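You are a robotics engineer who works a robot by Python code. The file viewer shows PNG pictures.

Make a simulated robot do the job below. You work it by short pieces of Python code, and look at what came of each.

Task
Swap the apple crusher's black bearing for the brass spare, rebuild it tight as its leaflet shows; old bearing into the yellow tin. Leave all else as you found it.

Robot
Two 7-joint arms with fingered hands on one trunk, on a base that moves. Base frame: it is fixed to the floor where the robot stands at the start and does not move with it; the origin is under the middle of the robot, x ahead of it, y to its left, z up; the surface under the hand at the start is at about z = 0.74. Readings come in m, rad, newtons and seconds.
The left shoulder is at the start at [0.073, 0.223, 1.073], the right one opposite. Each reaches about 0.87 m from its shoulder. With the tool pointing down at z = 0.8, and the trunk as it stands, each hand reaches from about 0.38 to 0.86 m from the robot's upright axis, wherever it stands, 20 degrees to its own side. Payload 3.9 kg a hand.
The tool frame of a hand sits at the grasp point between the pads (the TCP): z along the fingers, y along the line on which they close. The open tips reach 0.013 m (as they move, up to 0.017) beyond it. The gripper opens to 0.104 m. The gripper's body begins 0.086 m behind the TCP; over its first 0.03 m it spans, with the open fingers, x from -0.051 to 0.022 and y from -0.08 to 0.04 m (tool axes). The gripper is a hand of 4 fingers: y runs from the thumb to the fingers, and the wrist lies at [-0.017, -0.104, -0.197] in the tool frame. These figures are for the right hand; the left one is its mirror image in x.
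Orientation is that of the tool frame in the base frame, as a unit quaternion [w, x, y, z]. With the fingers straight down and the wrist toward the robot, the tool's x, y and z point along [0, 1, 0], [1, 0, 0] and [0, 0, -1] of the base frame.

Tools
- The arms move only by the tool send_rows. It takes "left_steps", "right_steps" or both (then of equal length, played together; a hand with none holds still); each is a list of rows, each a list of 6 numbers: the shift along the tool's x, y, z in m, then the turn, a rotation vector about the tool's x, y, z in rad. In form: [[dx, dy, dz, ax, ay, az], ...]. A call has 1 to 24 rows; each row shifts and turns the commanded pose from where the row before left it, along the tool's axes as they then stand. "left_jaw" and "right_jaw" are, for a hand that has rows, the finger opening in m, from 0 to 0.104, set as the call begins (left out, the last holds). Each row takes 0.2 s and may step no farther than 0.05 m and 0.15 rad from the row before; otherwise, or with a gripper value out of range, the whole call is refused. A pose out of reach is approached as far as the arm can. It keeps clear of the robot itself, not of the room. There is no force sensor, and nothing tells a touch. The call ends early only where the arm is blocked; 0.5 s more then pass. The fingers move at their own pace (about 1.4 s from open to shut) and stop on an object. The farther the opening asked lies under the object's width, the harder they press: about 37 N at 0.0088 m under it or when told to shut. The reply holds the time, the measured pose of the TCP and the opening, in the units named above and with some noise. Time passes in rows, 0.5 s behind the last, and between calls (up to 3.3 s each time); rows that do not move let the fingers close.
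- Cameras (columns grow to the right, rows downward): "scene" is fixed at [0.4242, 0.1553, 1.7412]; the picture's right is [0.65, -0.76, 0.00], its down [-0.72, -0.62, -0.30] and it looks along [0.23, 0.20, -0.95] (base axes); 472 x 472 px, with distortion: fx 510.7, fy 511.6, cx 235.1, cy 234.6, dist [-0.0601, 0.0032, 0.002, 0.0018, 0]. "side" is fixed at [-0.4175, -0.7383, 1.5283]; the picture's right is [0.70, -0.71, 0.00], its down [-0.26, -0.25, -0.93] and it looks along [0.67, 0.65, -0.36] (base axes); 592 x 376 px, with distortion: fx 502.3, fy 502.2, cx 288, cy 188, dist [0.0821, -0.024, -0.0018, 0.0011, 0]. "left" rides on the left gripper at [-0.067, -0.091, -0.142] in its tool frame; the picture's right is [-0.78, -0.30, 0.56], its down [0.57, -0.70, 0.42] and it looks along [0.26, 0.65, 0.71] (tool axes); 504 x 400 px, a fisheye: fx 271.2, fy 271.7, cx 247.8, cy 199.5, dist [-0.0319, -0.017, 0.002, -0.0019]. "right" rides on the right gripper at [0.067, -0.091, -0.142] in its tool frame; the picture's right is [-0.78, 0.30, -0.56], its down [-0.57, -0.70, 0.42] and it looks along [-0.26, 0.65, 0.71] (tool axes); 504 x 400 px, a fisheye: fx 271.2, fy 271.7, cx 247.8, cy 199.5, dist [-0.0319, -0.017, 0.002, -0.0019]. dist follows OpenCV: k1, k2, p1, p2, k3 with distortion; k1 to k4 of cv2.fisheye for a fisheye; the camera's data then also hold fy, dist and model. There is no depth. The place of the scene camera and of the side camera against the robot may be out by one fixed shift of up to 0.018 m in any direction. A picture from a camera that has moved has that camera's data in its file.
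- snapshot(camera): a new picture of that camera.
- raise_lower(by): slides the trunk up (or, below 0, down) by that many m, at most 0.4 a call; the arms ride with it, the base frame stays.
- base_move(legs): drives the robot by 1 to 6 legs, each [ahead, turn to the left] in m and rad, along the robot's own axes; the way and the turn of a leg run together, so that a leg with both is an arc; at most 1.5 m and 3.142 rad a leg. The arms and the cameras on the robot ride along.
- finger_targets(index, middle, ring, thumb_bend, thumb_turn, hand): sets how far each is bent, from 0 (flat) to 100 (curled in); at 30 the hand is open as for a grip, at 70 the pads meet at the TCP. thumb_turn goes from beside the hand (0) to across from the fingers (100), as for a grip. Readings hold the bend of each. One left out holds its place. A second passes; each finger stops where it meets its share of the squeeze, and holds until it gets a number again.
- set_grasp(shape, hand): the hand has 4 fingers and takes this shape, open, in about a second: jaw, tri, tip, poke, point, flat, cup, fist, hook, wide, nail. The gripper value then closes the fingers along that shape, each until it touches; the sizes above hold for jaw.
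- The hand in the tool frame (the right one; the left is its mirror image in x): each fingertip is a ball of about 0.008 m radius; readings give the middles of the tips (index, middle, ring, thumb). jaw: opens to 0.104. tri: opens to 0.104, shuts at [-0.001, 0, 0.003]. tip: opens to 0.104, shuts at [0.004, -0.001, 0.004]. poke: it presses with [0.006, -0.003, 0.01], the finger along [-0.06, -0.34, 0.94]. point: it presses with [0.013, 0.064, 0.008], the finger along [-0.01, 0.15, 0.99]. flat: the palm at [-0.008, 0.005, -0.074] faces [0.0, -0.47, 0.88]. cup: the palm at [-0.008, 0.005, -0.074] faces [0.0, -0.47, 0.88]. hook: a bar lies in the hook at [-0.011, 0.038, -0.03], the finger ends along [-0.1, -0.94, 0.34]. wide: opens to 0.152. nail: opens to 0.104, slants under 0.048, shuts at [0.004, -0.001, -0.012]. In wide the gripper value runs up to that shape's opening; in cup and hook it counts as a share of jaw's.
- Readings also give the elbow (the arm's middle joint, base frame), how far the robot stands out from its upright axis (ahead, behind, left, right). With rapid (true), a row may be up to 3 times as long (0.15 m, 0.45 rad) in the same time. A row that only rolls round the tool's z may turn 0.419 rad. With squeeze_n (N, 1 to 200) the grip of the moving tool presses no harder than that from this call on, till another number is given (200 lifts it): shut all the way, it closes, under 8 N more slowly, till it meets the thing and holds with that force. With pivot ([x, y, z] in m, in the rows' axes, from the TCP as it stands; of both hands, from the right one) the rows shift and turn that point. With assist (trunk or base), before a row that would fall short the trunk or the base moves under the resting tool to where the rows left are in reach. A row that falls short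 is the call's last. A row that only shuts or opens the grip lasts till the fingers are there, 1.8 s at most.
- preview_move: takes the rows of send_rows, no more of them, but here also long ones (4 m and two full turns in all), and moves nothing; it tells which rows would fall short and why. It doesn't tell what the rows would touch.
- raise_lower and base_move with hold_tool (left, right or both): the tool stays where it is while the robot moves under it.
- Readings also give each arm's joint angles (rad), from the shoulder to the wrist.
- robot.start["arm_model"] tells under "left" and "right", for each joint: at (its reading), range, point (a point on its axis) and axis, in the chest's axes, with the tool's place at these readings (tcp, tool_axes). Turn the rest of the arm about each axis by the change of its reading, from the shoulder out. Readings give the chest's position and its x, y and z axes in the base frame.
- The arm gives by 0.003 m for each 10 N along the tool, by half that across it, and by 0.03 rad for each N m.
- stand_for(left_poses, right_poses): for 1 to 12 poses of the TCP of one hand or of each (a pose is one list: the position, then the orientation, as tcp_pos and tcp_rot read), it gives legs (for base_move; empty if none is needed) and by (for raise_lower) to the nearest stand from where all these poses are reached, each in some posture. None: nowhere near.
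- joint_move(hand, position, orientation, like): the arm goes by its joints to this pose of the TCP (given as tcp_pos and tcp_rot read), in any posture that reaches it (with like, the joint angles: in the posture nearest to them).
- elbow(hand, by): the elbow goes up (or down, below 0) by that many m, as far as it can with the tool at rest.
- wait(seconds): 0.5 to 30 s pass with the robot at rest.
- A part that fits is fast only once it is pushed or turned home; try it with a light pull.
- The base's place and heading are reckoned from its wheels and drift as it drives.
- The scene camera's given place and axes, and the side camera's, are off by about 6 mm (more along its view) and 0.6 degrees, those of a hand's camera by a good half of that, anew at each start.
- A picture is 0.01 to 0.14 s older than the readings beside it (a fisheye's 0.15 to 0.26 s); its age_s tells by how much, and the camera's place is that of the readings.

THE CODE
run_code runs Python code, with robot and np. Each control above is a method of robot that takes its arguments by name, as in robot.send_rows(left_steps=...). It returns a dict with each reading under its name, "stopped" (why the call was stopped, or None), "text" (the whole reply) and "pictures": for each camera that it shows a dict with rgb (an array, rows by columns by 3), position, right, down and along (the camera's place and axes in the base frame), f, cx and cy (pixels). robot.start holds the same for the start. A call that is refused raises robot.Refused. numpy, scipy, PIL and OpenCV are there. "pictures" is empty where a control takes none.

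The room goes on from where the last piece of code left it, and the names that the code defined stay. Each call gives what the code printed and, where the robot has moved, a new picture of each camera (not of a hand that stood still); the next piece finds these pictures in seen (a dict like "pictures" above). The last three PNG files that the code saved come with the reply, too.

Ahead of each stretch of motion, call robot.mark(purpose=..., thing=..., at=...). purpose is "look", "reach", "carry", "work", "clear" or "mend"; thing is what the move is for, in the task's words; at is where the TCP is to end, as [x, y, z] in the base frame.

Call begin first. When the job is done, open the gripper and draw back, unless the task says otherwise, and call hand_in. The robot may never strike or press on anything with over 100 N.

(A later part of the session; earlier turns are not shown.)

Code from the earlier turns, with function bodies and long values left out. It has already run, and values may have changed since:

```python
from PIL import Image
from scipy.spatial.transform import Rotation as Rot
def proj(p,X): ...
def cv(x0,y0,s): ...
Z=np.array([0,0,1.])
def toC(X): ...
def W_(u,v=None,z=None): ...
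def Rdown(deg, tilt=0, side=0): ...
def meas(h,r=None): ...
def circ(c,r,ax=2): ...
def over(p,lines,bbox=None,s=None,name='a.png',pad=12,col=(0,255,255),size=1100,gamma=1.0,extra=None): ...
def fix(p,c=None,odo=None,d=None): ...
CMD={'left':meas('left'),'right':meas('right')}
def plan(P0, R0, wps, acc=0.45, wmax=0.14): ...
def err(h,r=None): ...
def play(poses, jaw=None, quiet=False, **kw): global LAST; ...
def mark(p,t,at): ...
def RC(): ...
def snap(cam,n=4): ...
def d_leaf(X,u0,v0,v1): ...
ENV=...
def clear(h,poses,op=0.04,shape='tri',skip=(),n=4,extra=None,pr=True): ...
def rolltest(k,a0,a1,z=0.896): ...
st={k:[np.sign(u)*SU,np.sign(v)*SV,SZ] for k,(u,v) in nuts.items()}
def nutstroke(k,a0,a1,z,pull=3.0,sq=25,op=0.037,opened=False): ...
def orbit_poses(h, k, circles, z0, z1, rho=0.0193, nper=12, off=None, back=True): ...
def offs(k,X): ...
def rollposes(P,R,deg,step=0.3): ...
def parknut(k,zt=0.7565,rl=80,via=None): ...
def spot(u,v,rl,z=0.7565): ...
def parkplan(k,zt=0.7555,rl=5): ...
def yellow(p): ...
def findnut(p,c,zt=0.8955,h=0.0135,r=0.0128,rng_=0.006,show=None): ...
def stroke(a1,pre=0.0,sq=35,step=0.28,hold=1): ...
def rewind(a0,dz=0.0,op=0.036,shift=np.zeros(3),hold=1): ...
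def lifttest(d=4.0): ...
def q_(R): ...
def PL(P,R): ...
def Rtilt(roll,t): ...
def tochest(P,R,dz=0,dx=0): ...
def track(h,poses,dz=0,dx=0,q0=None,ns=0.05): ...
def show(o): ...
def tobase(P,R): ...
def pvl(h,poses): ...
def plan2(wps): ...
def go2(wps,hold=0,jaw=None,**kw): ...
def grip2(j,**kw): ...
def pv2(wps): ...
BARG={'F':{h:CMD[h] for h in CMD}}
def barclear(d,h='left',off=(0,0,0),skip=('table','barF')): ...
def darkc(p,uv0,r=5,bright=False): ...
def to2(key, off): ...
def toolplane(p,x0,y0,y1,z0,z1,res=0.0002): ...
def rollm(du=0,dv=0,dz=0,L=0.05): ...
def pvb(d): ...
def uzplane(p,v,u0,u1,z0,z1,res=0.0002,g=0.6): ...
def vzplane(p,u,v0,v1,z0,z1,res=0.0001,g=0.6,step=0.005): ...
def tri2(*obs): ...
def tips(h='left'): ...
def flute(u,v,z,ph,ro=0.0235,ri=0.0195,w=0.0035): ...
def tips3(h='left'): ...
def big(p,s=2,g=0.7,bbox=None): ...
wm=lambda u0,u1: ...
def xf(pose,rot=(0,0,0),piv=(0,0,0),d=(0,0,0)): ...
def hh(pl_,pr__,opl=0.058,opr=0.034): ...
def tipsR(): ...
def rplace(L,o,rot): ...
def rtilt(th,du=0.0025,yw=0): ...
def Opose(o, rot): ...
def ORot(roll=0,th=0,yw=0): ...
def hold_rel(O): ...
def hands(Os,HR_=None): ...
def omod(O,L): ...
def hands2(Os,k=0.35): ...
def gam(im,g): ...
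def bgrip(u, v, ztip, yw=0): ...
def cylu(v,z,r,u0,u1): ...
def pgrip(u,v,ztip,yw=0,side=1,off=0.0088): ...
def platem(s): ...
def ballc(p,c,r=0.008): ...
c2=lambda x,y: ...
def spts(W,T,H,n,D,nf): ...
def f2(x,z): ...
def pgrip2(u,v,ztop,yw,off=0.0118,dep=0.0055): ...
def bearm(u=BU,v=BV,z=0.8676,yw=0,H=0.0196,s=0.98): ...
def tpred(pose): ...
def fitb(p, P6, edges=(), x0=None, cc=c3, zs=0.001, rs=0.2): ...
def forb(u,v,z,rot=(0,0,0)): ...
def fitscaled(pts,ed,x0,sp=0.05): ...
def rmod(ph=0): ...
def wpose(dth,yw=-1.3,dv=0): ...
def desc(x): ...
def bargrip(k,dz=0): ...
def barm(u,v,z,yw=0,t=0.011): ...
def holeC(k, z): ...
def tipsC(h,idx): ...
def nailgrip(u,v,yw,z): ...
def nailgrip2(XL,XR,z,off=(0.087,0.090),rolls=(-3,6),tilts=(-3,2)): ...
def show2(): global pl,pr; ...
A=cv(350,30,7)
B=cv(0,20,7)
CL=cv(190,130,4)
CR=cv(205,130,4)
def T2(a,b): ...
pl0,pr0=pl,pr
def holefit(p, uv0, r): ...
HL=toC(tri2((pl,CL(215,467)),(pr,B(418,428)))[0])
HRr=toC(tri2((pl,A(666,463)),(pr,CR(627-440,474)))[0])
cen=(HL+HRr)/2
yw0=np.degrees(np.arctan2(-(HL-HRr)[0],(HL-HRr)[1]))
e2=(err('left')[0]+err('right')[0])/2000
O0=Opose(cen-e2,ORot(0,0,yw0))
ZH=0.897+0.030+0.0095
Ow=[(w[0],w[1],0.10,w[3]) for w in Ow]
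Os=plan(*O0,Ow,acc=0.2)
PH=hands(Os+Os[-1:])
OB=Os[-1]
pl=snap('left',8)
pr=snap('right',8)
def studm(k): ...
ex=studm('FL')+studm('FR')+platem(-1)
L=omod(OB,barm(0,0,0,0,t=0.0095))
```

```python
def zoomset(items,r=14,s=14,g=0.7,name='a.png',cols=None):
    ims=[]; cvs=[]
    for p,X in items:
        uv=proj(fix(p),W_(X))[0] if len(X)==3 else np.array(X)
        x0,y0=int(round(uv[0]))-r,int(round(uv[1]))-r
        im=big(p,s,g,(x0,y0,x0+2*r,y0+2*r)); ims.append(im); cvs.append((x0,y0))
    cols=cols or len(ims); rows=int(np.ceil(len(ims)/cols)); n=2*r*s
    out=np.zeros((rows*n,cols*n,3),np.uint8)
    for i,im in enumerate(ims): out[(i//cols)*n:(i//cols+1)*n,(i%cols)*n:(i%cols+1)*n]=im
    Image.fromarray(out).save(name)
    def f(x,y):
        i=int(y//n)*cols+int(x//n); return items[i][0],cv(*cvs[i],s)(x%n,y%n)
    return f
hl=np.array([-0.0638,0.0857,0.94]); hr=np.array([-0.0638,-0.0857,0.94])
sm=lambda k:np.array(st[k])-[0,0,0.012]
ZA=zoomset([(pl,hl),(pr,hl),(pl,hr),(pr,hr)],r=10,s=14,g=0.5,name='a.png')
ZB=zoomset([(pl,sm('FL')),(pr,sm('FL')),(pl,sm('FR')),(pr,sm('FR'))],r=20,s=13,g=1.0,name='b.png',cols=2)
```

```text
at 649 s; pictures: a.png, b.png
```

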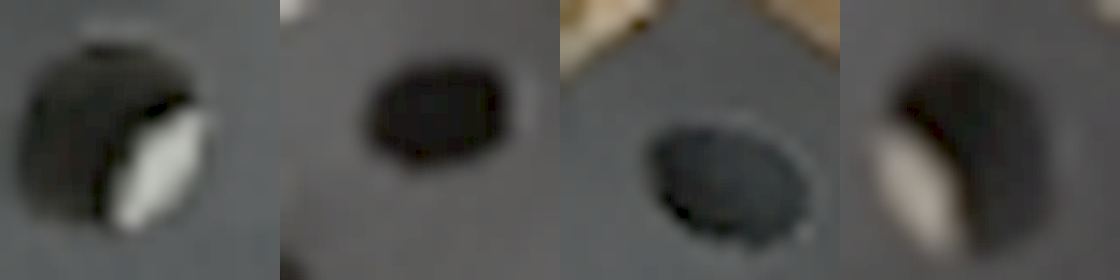

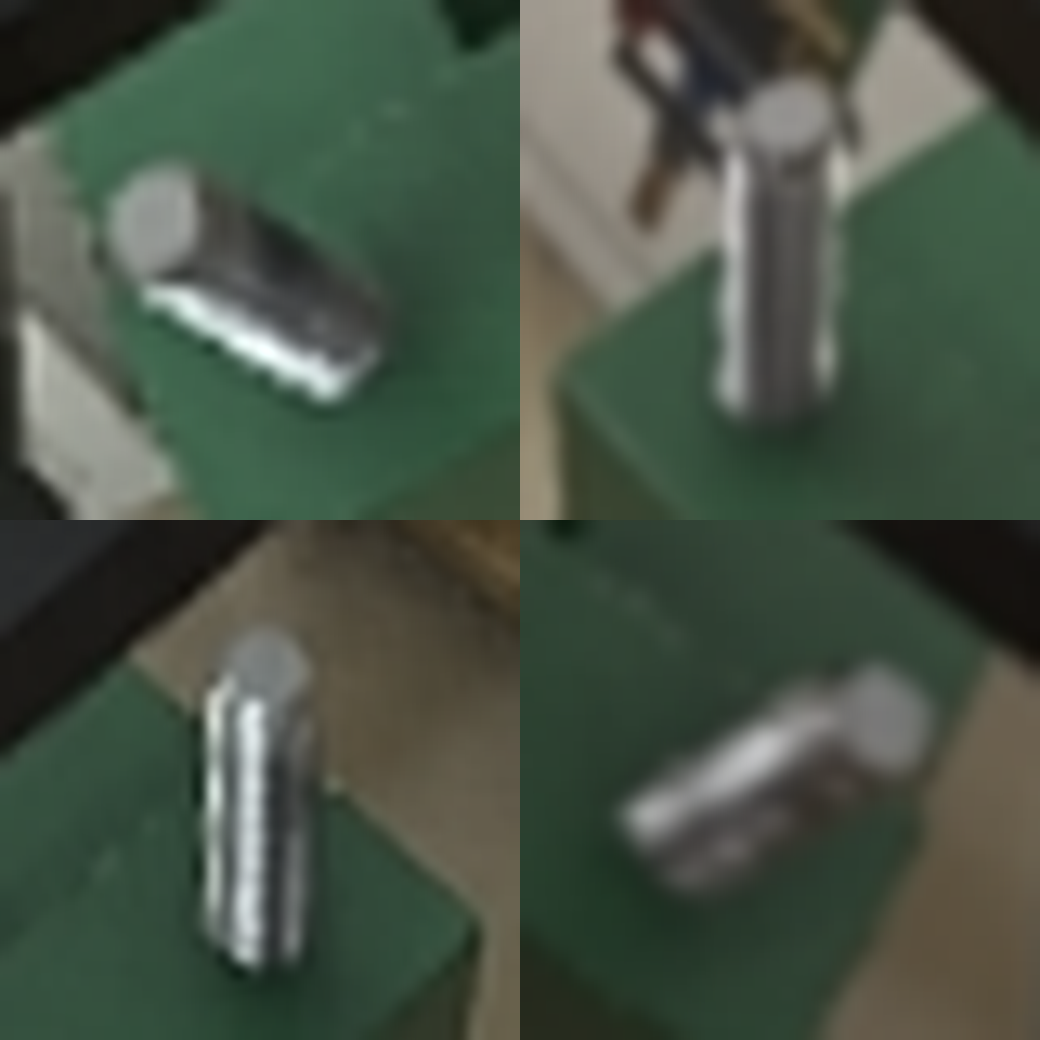

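```python
def tc(a,b):
    X,res=tri2(a,b); return toC(X),np.abs(res).max()
hL=tc(ZA(112,137),ZA(438,113)); hR=tc(ZA(728,186),ZA(963,155))
sL=tc(ZB(155,220),ZB(788,118)); sR=tc(ZB(267,665),ZB(884,718))
for n,x in zip(['hL','hR','sL','sR'],[hL,hR,sL,sR]): print(n,(x[0]*1000).round(1),round(x[1],2))
print('offset L',((sL[0]-hL[0])*1000).round(1),'R',((sR[0]-hR[0])*1000).round(1), np.linalg.norm(hL[0]-hR[0]),np.linalg.norm(sL[0]-sR[0]))
```

```text
hL [-63.5  86.4 941.7] 0.41
hR [-65.4 -84.8 939.6] 0.44
sL [-63.8  86.9 897.1] 0.11
sR [-64.  -85.6 897.2] 0.5
offset L [ -0.2   0.4 -44.5] R [  1.4  -0.8 -42.3] 0.17120840738817653 0.17242098958732818
at 649 s; pictures: none, as the robot has not moved
```

```python
oc=toC(OB[0]); cenm=(hL[0]+hR[0])/2; print(oc,cenm)
# re-anchor the bar model on the measured holes
d=hL[0]-hR[0]; Om=Opose(cenm,ORot(np.degrees(np.arcsin(d[2]/np.linalg.norm(d))),0,np.degrees(np.arctan2(-d[0],d[1])))); HR=hold_rel(Om)
sc=(sL[0]+sR[0])/2; ds=sL[0]-sR[0]; ys=np.degrees(np.arctan2(-ds[0],ds[1]))
O1=Opose((sc[0],sc[1],0.9095),ORot(0,0,ys))
Os=plan(*Om,[(*O1,0.05,0)],acc=0.2); PH=hands(Os+Os[-1:])
play(PH); OB=O1
pl=snap('left',8); pr=snap('right',8)
L=omod(OB,barm(0,0,0,0,t=0.0095))
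over(pl,L,extra=ex,bbox=(170,40,500,330),s=3.3,gamma=0.6,name='b.png'); over(pr,L,extra=ex,bbox=(5,40,335,330),s=3.3,gamma=0.6,name='c.png');
hl=np.array([-0.0638,0.0857,0.9095]); hr=np.array([-0.0638,-0.0857,0.9095])
ZA=zoomset([(pl,hl),(pr,hl),(pl,hr),(pr,hr)],r=10,s=14,g=0.5,name='a.png')
```

```text
[-0.0648  0.      0.9395] [-0.0644  0.0008  0.9406]
left t=650.4 C=[-62.2  87.1 892.5] roll=-2.5 err mm=[ 1.5 -0.6 -1.1] deg=[ 0.2 -0.1 -0.2] open=0.0202 q=[ 1.12  1.31 -1.99  2.01 -0.13 -0.57  1.97] 
right t=650.4 C=[-63.8 -89.2 895. ] roll=6.6 err mm=[-1.4  0.9 -0.2] deg=[ 0.1  0.  -0. ] open=0.0207 q=[ 0.88  0.6  -1.61  1.92  0.14 -1.4   1.86] 
b.png left cv(170,40,3.3)
c.png right cv(5,40,3.3)
at 650 s; pictures: scene, right, left, side, b.png, c.png, a.png
```

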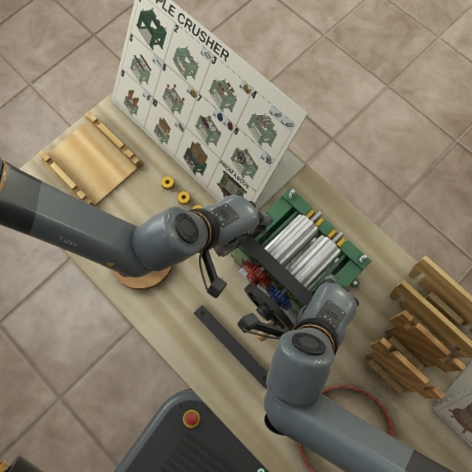

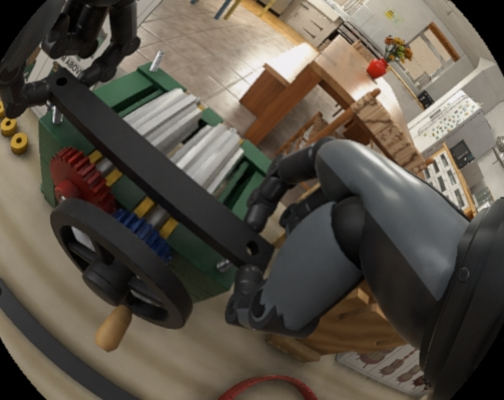

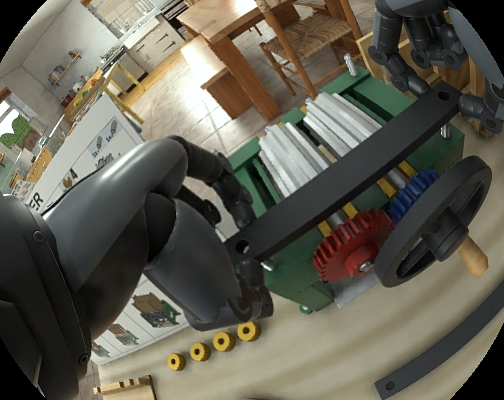

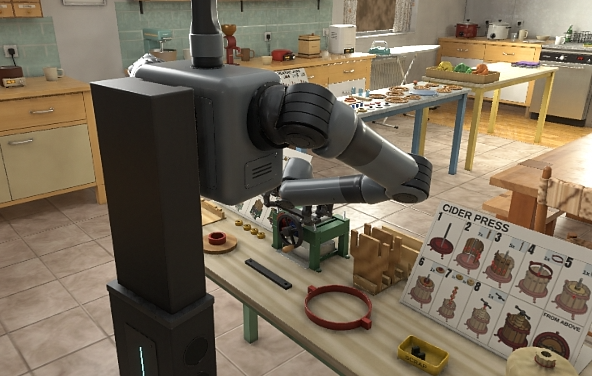

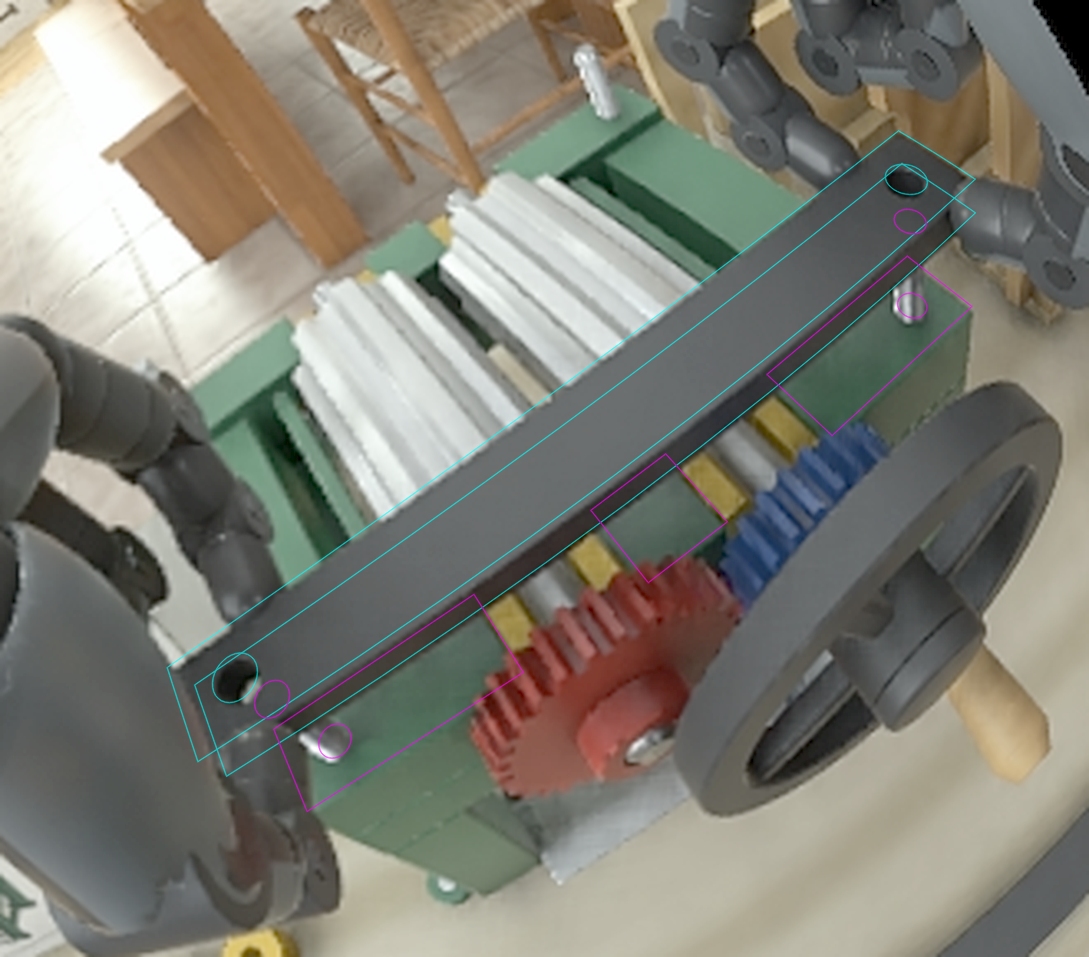

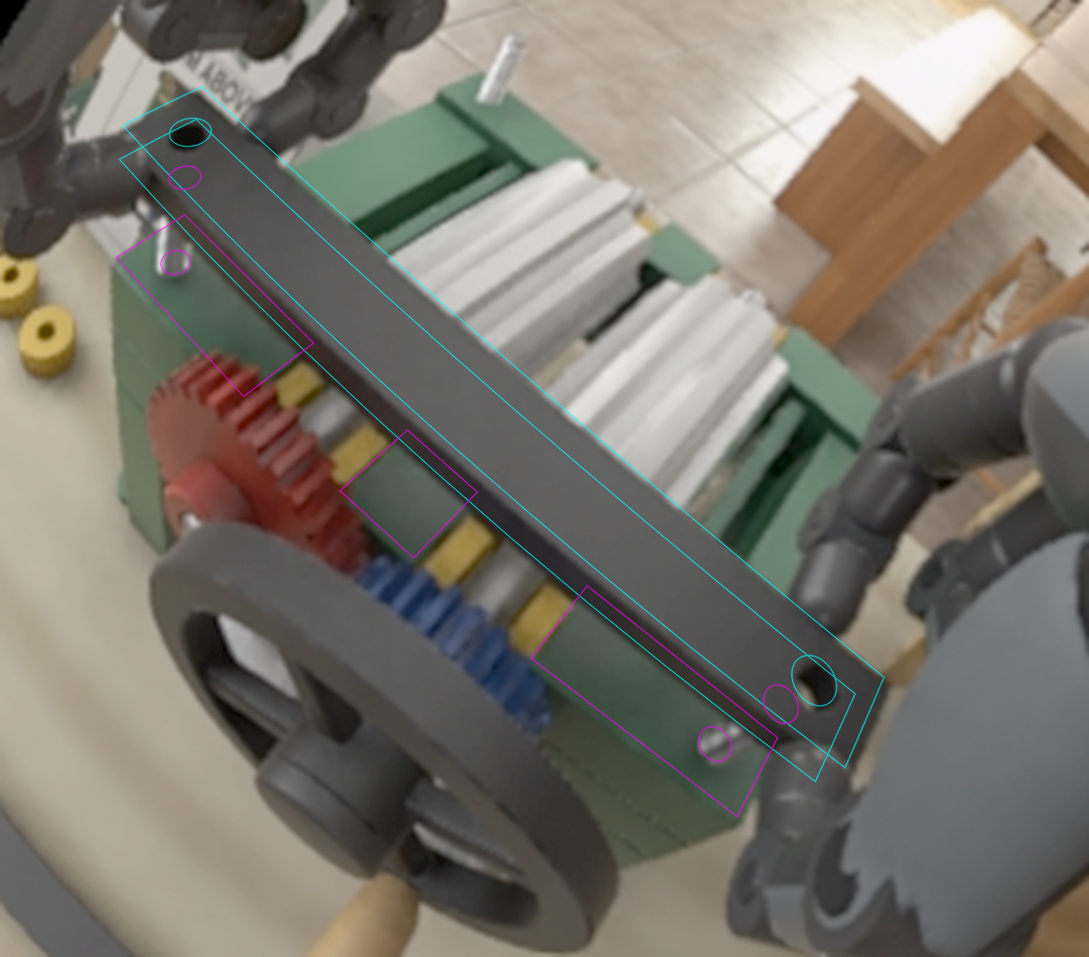

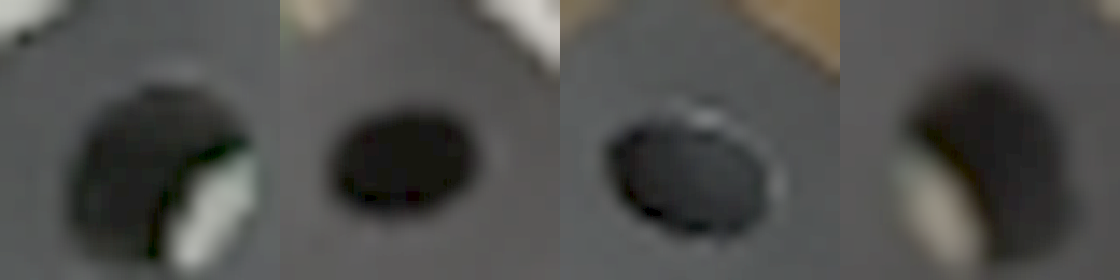

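```python
hL=tc(ZA(161,178),ZA(403,163)); hR=tc(ZA(691,180),ZA(988,168))
print(hL,hR)
sb=lambda k:np.array([*st[k][:2],0.872])
ZB=zoomset([(pl,sb('FL')),(pr,sb('FL')),(pl,sb('FR')),(pr,sb('FR'))],r=14,s=18,g=0.9,name='b.png',cols=2)
ims=[]
for p,k_ in [(pl,'FL'),(pr,'FL'),(pl,'FR'),(pr,'FR')]:
    X=sL[0] if k_=='FL' else sR[0]; uv=proj(fix(p),W_([X[0],X[1],0.872]))[0]; x0,y0=int(uv[0])-14,int(uv[1])-14
    ims.append(over(p,circ([X[0],X[1],0.870],0.004)+circ([X[0],X[1],0.878],0.004),bbox=(x0,y0,x0+28,y0+28),s=18,gamma=0.9,name=None))
Image.fromarray(np.vstack([np.hstack(ims[:2]),np.hstack(ims[2:])])).save('b.png')
```

```text
(array([-0.0644,  0.0863,  0.9084]), np.float64(0.012244039554474284)) (array([-0.0613, -0.0877,  0.905 ]), np.float64(0.14824581436191409))
at 650 s; pictures: b.png
```

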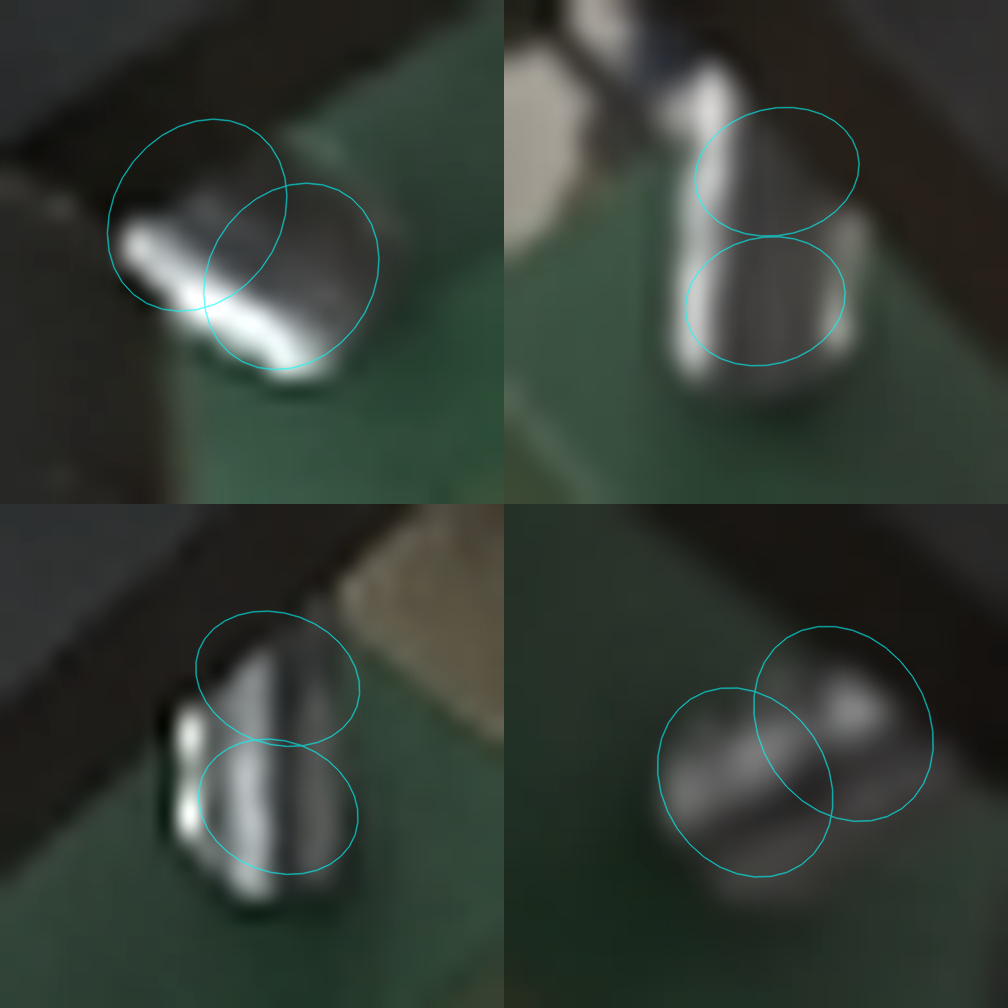

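```python
def pj(p,X): return proj(fix(p),W_(X))[0]
fL=np.array([*sL[0][:2],0.870]); fR=np.array([*sR[0][:2],0.870])
obs={'FLl':pj(pl,fL)+np.array([12,5])/18,'FLr':pj(pr,fL)+np.array([0,22])/18,'FRl':pj(pl,fR)+np.array([-12,22])/18,'FRr':pj(pr,fR)+np.array([15,18])/18}
FLn=tc((pl,obs['FLl']),(pr,obs['FLr'])); FRn=tc((pl,obs['FRl']),(pr,obs['FRr']))
print(FLn,FRn); print('offset L',((FLn[0]-hL[0])*1000).round(1),'R',((FRn[0]-hR[0])*1000).round(1))
ZB=zoomset([(pl,np.array(st['BR'])-[0,0,0.012]),(pr,np.array(st['BL'])-[0,0,0.012]),(pl,np.array([-0.075,0,0.87])),(pr,np.array([-0.075,0,0.87]))],r=24,s=11,g=0.9,name='b.png',cols=2)
```

```text
(array([-0.0634,  0.087 ,  0.8684]), np.float64(0.1085230213872137)) (array([-0.061 , -0.088 ,  0.8646]), np.float64(0.13031969403328958))
offset L [  1.    0.7 -40. ] R [  0.2  -0.3 -40.4]
at 650 s; pictures: b.png
```

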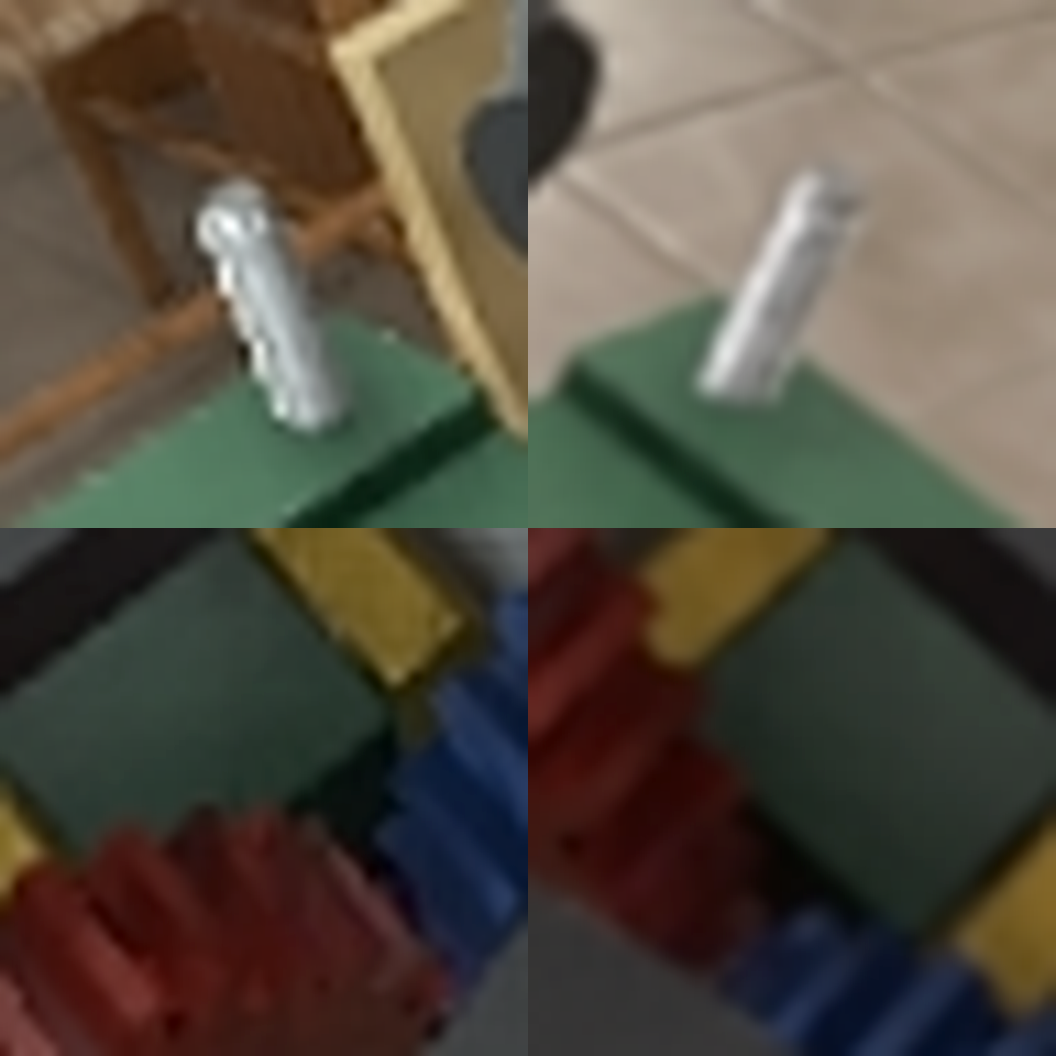

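```python
O2=Opose((sc[0]+0.0005,sc[1]+0.0002,0.9015),ORot(0,0,ys-0.2))
Os=plan(*OB,[(*O2,0.012,0)],acc=0.2); PH=hands(Os+Os[-1:])
mark('carry','front bar',PH['right'][-1][0]-0.021*Z)
play(PH); OB=O2
def barlook(z,ub=-0.0638):
    global pl,pr,ZA
    pl=snap('left',8); pr=snap('right',8)
    Image.fromarray(big(pl,3.3,0.6,(170,40,500,330))).save('b.png'); Image.fromarray(big(pr,3.3,0.6,(5,40,335,330))).save('c.png')
    hl=np.array([ub,0.0857,z]); hr=np.array([ub,-0.0857,z])
    ZA=zoomset([(pl,hl),(pr,hl),(pl,hr),(pr,hr)],r=14,s=10,g=0.55,name='a.png')
barlook(0.9015)
```

```text
left t=652.0 C=[-61.2  87.2 885. ] roll=-2.5 err mm=[ 1.7 -0.7 -0.6] deg=[ 0.2 -0.1  0. ] open=0.0202 q=[ 1.1   1.29 -1.98  1.99 -0.15 -0.57  1.98] 
right t=652.0 C=[-61.1 -88.  887.3] roll=6.7 err mm=[1.1 1.9 0.1] deg=[0.1 0.  0.2] open=0.0207 q=[ 0.87  0.59 -1.61  1.9   0.13 -1.39  1.86]
at 652 s; pictures: scene, right, left, side, b.png, c.png, a.png
```

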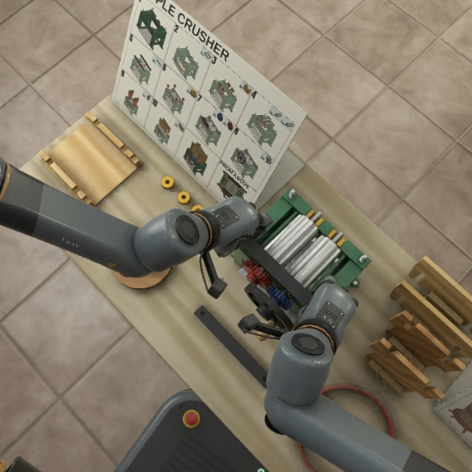

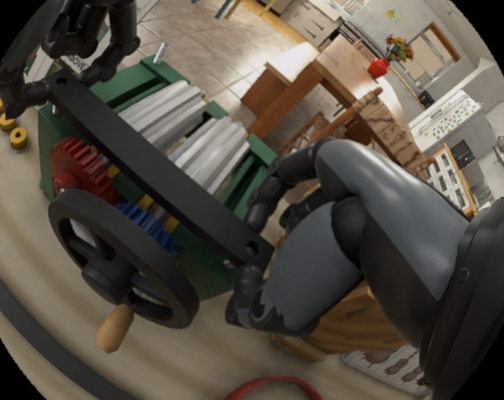

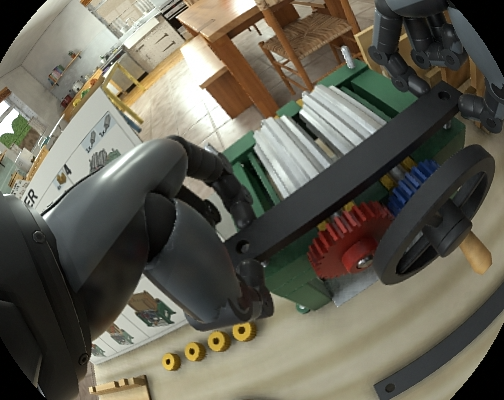

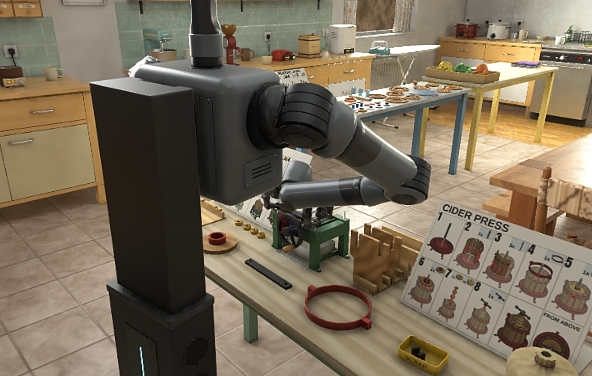

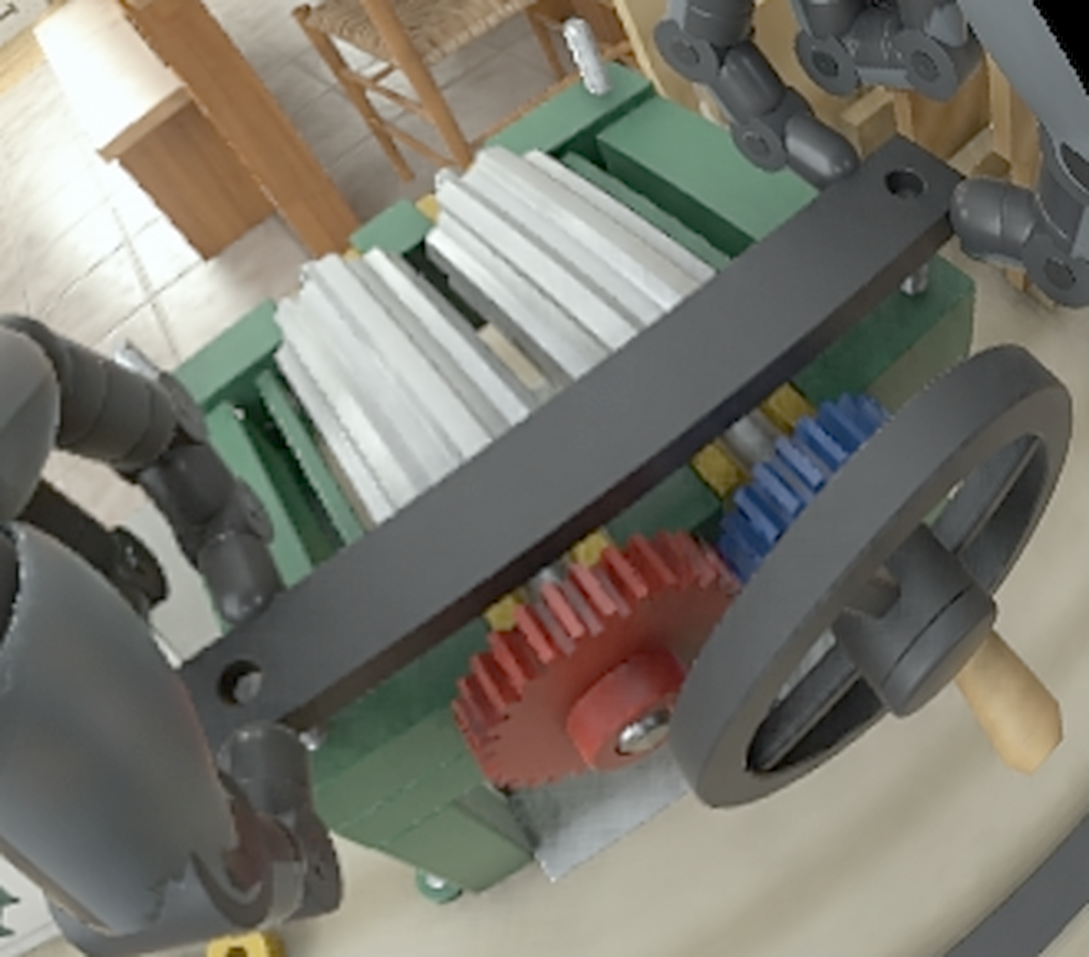

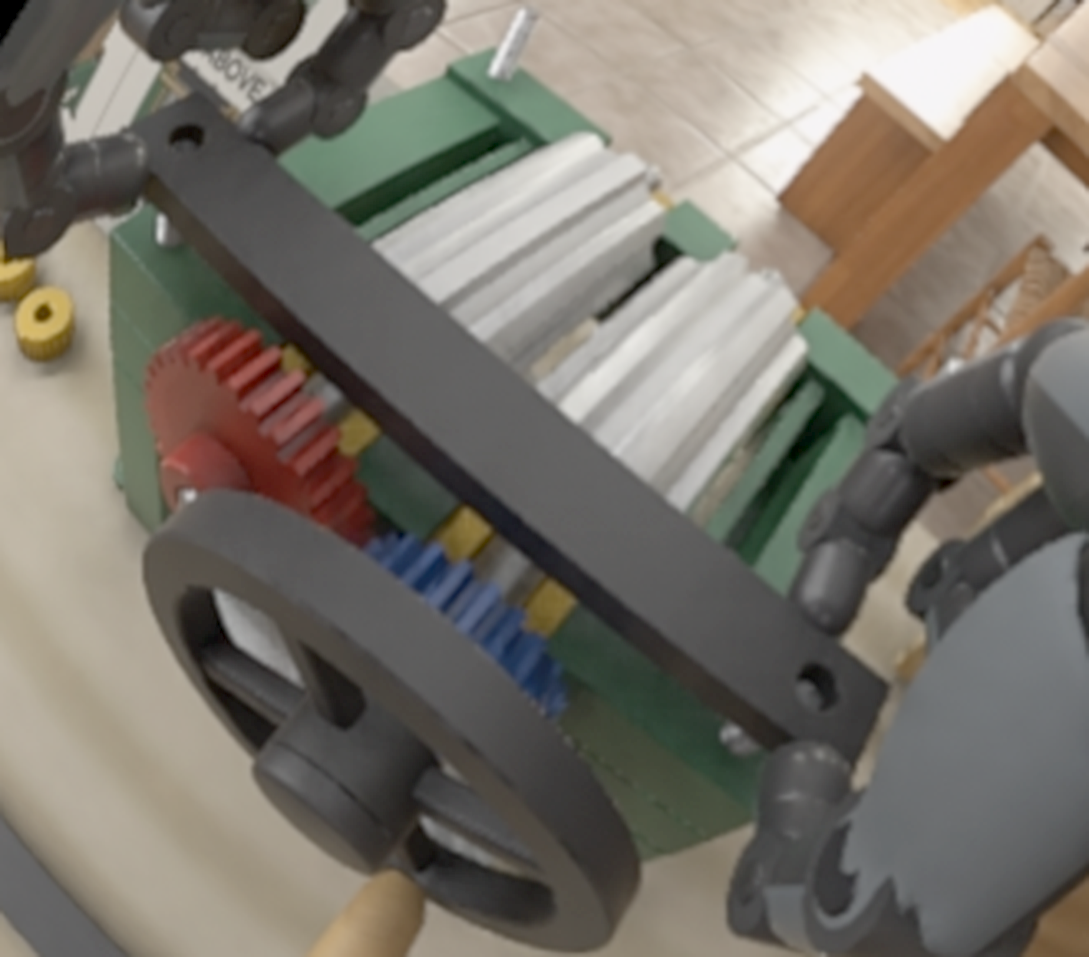

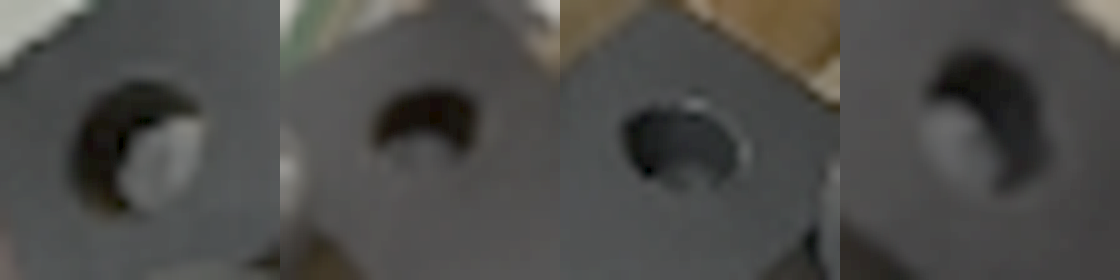

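```python
O3=Opose((sc[0]+0.0002,sc[1]+0.0002,0.8805),ORot(0,0,ys-0.2))
Os=plan(*OB,[(*O3,0.025,0)],acc=0.1); PH=hands(Os+Os[-1:])
play(PH); OB=O3
barlook(0.881)
```

```text
left t=653.3 C=[-60.7  86.2 866.1] roll=-2.5 err mm=[ 2.5 -1.7  1.5] deg=[ 0.2 -0.1  0. ] open=0.0203 q=[ 1.04  1.24 -1.95  1.93 -0.19 -0.56  2.01] 
right t=653.3 C=[-62.2 -90.3 866.5] roll=6.5 err mm=[ 0.3 -0.4  0.3] deg=[ 0.  -0.1 -0. ] open=0.0207 q=[ 0.85  0.57 -1.64  1.84  0.11 -1.35  1.88]
at 653 s; pictures: scene, right, left, side, b.png, c.png, a.png
```

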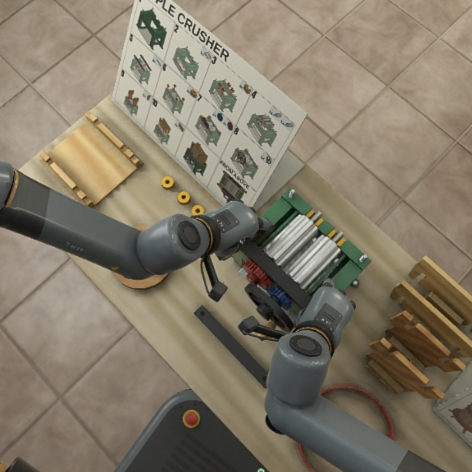

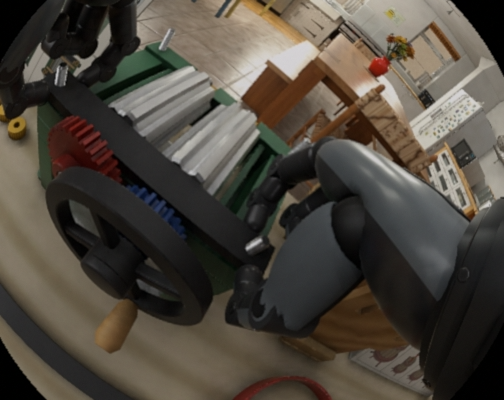

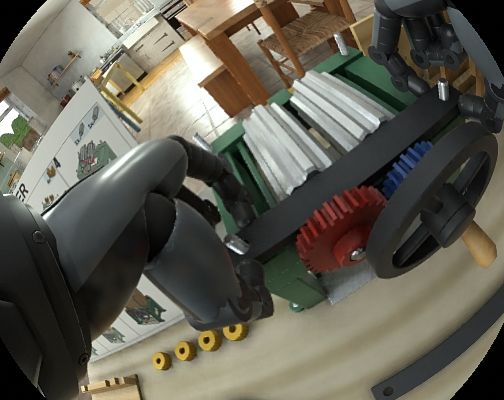

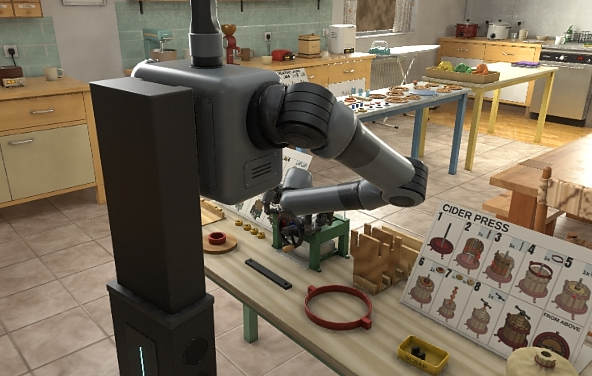

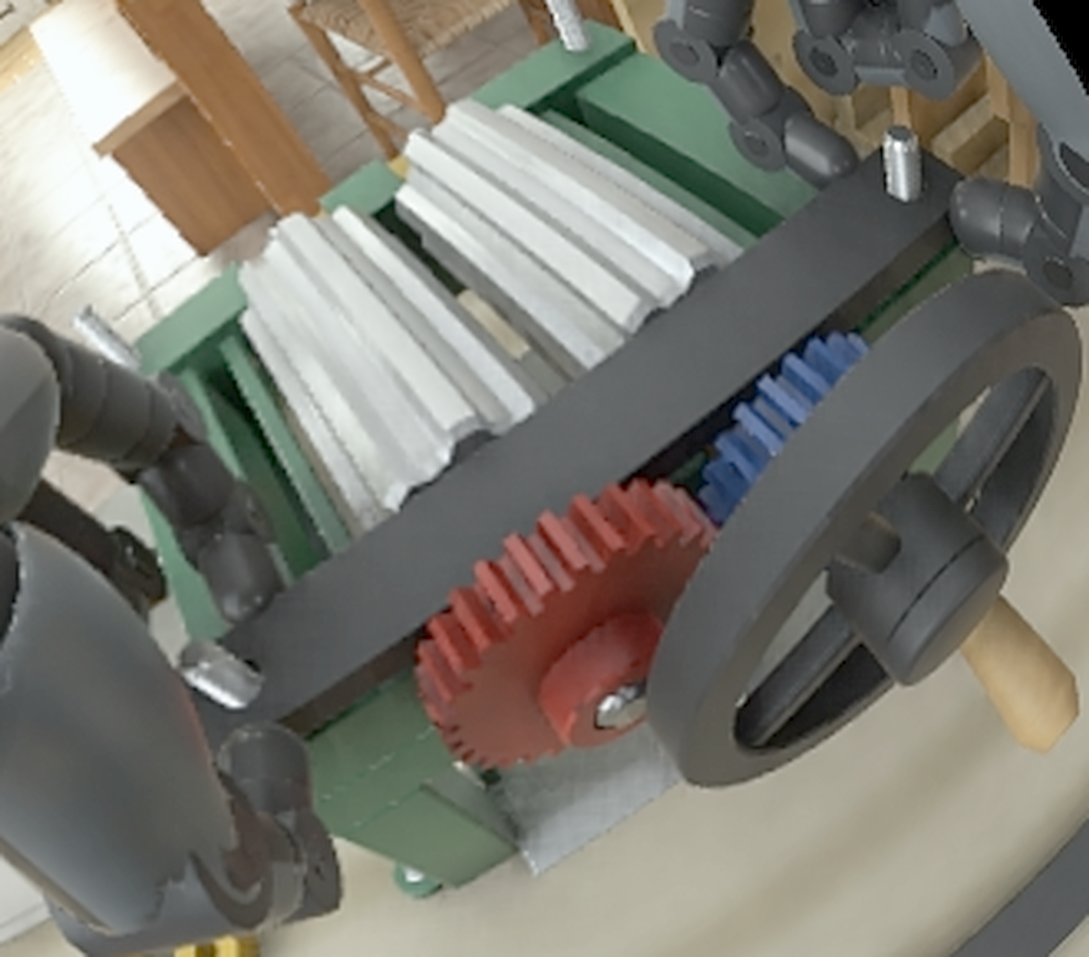

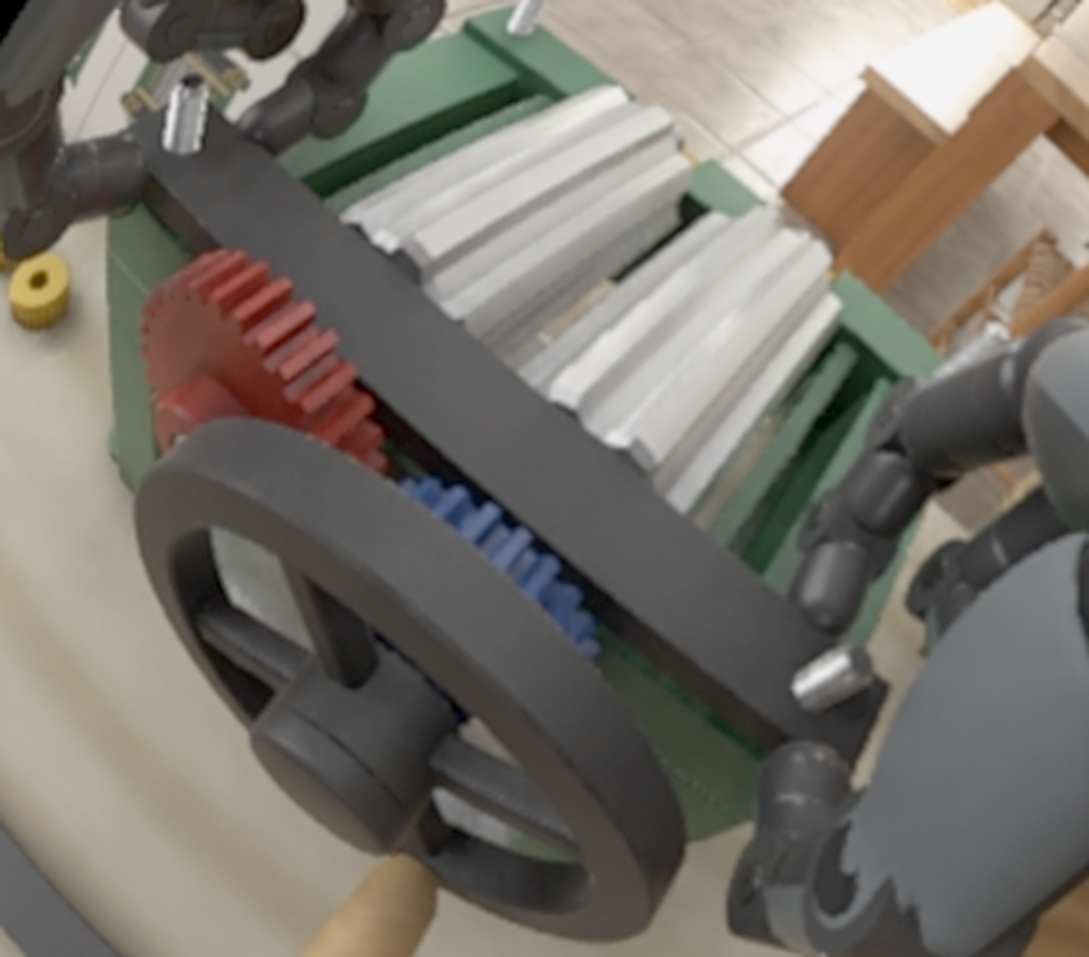

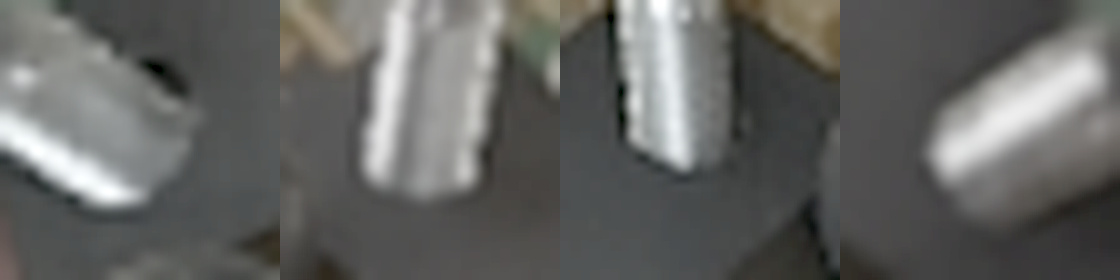

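```python
HRF=dict(HR); print(desc(dict(CMD)))
print(list(ENV))
Ob=Opose((0.0638,0,0.8805),ORot(0,0,0)); PHb=hands([Ob])
for h in PHb: clear(h,PHb[h],0.03,'tri',n=6)
print(desc(BARG))
ps=snap('scene',6)
over(ps,barm(-0.1963,-0.0215,0.7515,-0.56,t=0.0095),s=8,pad=15,gamma=0.7,name='a.png');
```

```text
{'left': ([-63.2, 87.9, 864.6], [-3.7, -2.6, -2.6]), 'right': ([-62.5, -89.9, 866.2], [1.1, -2.5, 6.5])}
['table', 'frame', 'rollL', 'rollR', 'red', 'blue', 'wheel', 'leaf', 'pleaf', 'rackends', 'racksides', 'disc', 'hoop', 'cradle']
clear: frame -12mm(row 0, z3) | leaf 0mm(row 0, z-67) | rollL 26mm(row 0, z3) | rollR 77mm(row 0, z4) | red 99mm(row 0, z-150) | wheel 99mm(row 0, z-150)
clear: frame -11mm(row 0, z3) | rollR 32mm(row 0, z3) | racksides 57mm(row 0, z-35) | rackends 65mm(row 0, z-45) | rollL 79mm(row 0, z4) | wheel 88mm(row 0, z-150)
{'F': {'left': ([-64.6, 70.0, 881.2], [-3.5, 0.0, 0.0]), 'right': ([-63.6, -81.0, 879.0], [15.0, -0.0, 0.0])}, 'B': {'left': ([63.0, 70.0, 881.2], [-3.5, 0.0, 0.0]), 'right': ([64.0, -81.0, 879.0], [15.0, -0.0, 0.0])}}
a.png scene cv(178,289,8)
at 653 s; pictures: a.png
```

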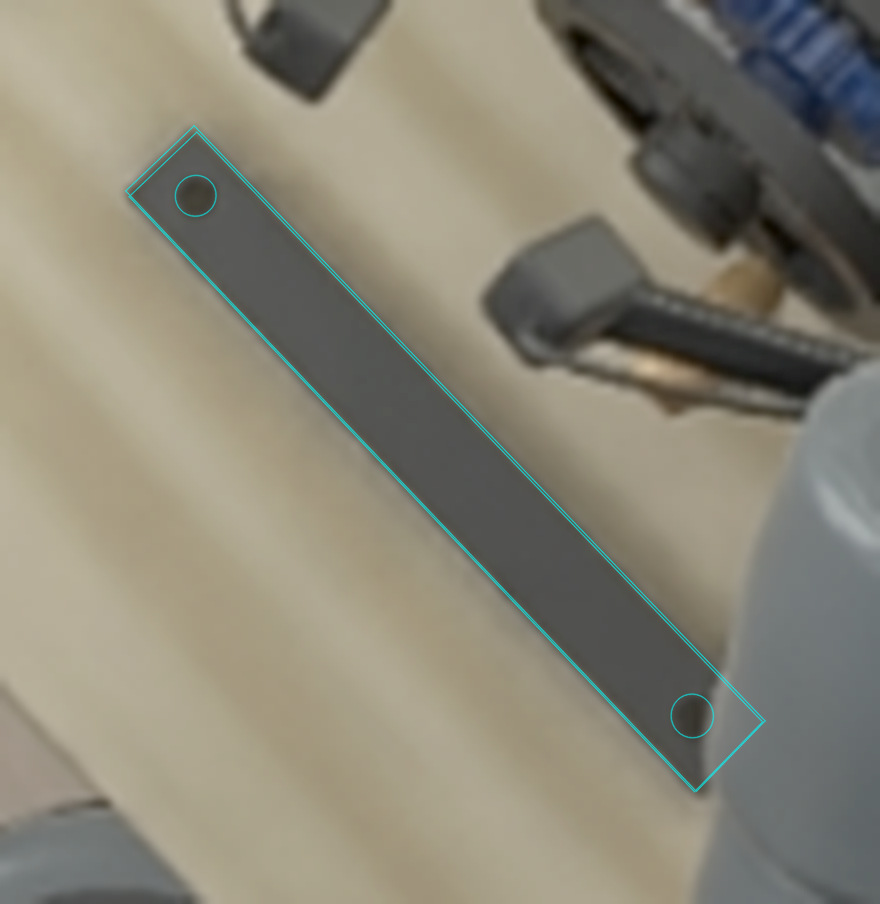

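```python
def poseC(p,rv): return W_(p), RC()@Rot.from_rotvec(np.radians(rv)).as_matrix()@RC().T@Rdown(0)
print(desc(poseC((0,0,0.8),(-3.7,-2.6,-7))))
GB={'left':poseC((0.0641,0.078,0.8655),(-3.0,-2.6,-7)),'right':poseC((0.0645,-0.0905,0.866),(2.5,-2.5,6.5))}
for h in GB: clear(h,[GB[h]],0.03,'tri',n=3)
print(hh(GB['left'],GB['right'],0.03,0.03), hh(CMD['left'],CMD['right'],0.03,0.03))
up={h:[xf(CMD[h],d=(0,0,0.06)),xf(GB[h],d=(0,0,0.06)),GB[h]] for h in GB}
r=pvb(up); print(r['text'][:1500])
```

```text
([0.0, 0.0, 800.0], [-3.7, -2.6, -7.0])
clear: frame -12mm(row 0, z3) | leaf 12mm(row 0, z-67) | rollL 19mm(row 0, z3)
clear: frame -11mm(row 0, z3) | rollR 31mm(row 0, z3) | racksides 56mm(row 0, z-35)
(np.float64(17.6), array([-0.071, -0.098, -0.15 ]), array([ 0.071, -0.098, -0.15 ])) (np.float64(17.0), array([-0.071, -0.098, -0.15 ]), array([ 0.071, -0.098, -0.15 ]))
3 rows: every row is in reach
left 
every row is in reach
left fingertips at the last pose, as now bent (base frame): [[0.756, 0.278, 0.878], [0.74, 0.304, 0.922], [0.742, 0.323, 0.928], [0.723, 0.294, 0.879]]
right fingertips at the last pose, as now bent (base frame): [[0.744, 0.133, 0.878], [0.724, 0.11, 0.923], [0.722, 0.091, 0.929], [0.708, 0.122, 0.878]]
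at 653 s; pictures: scene, side
```

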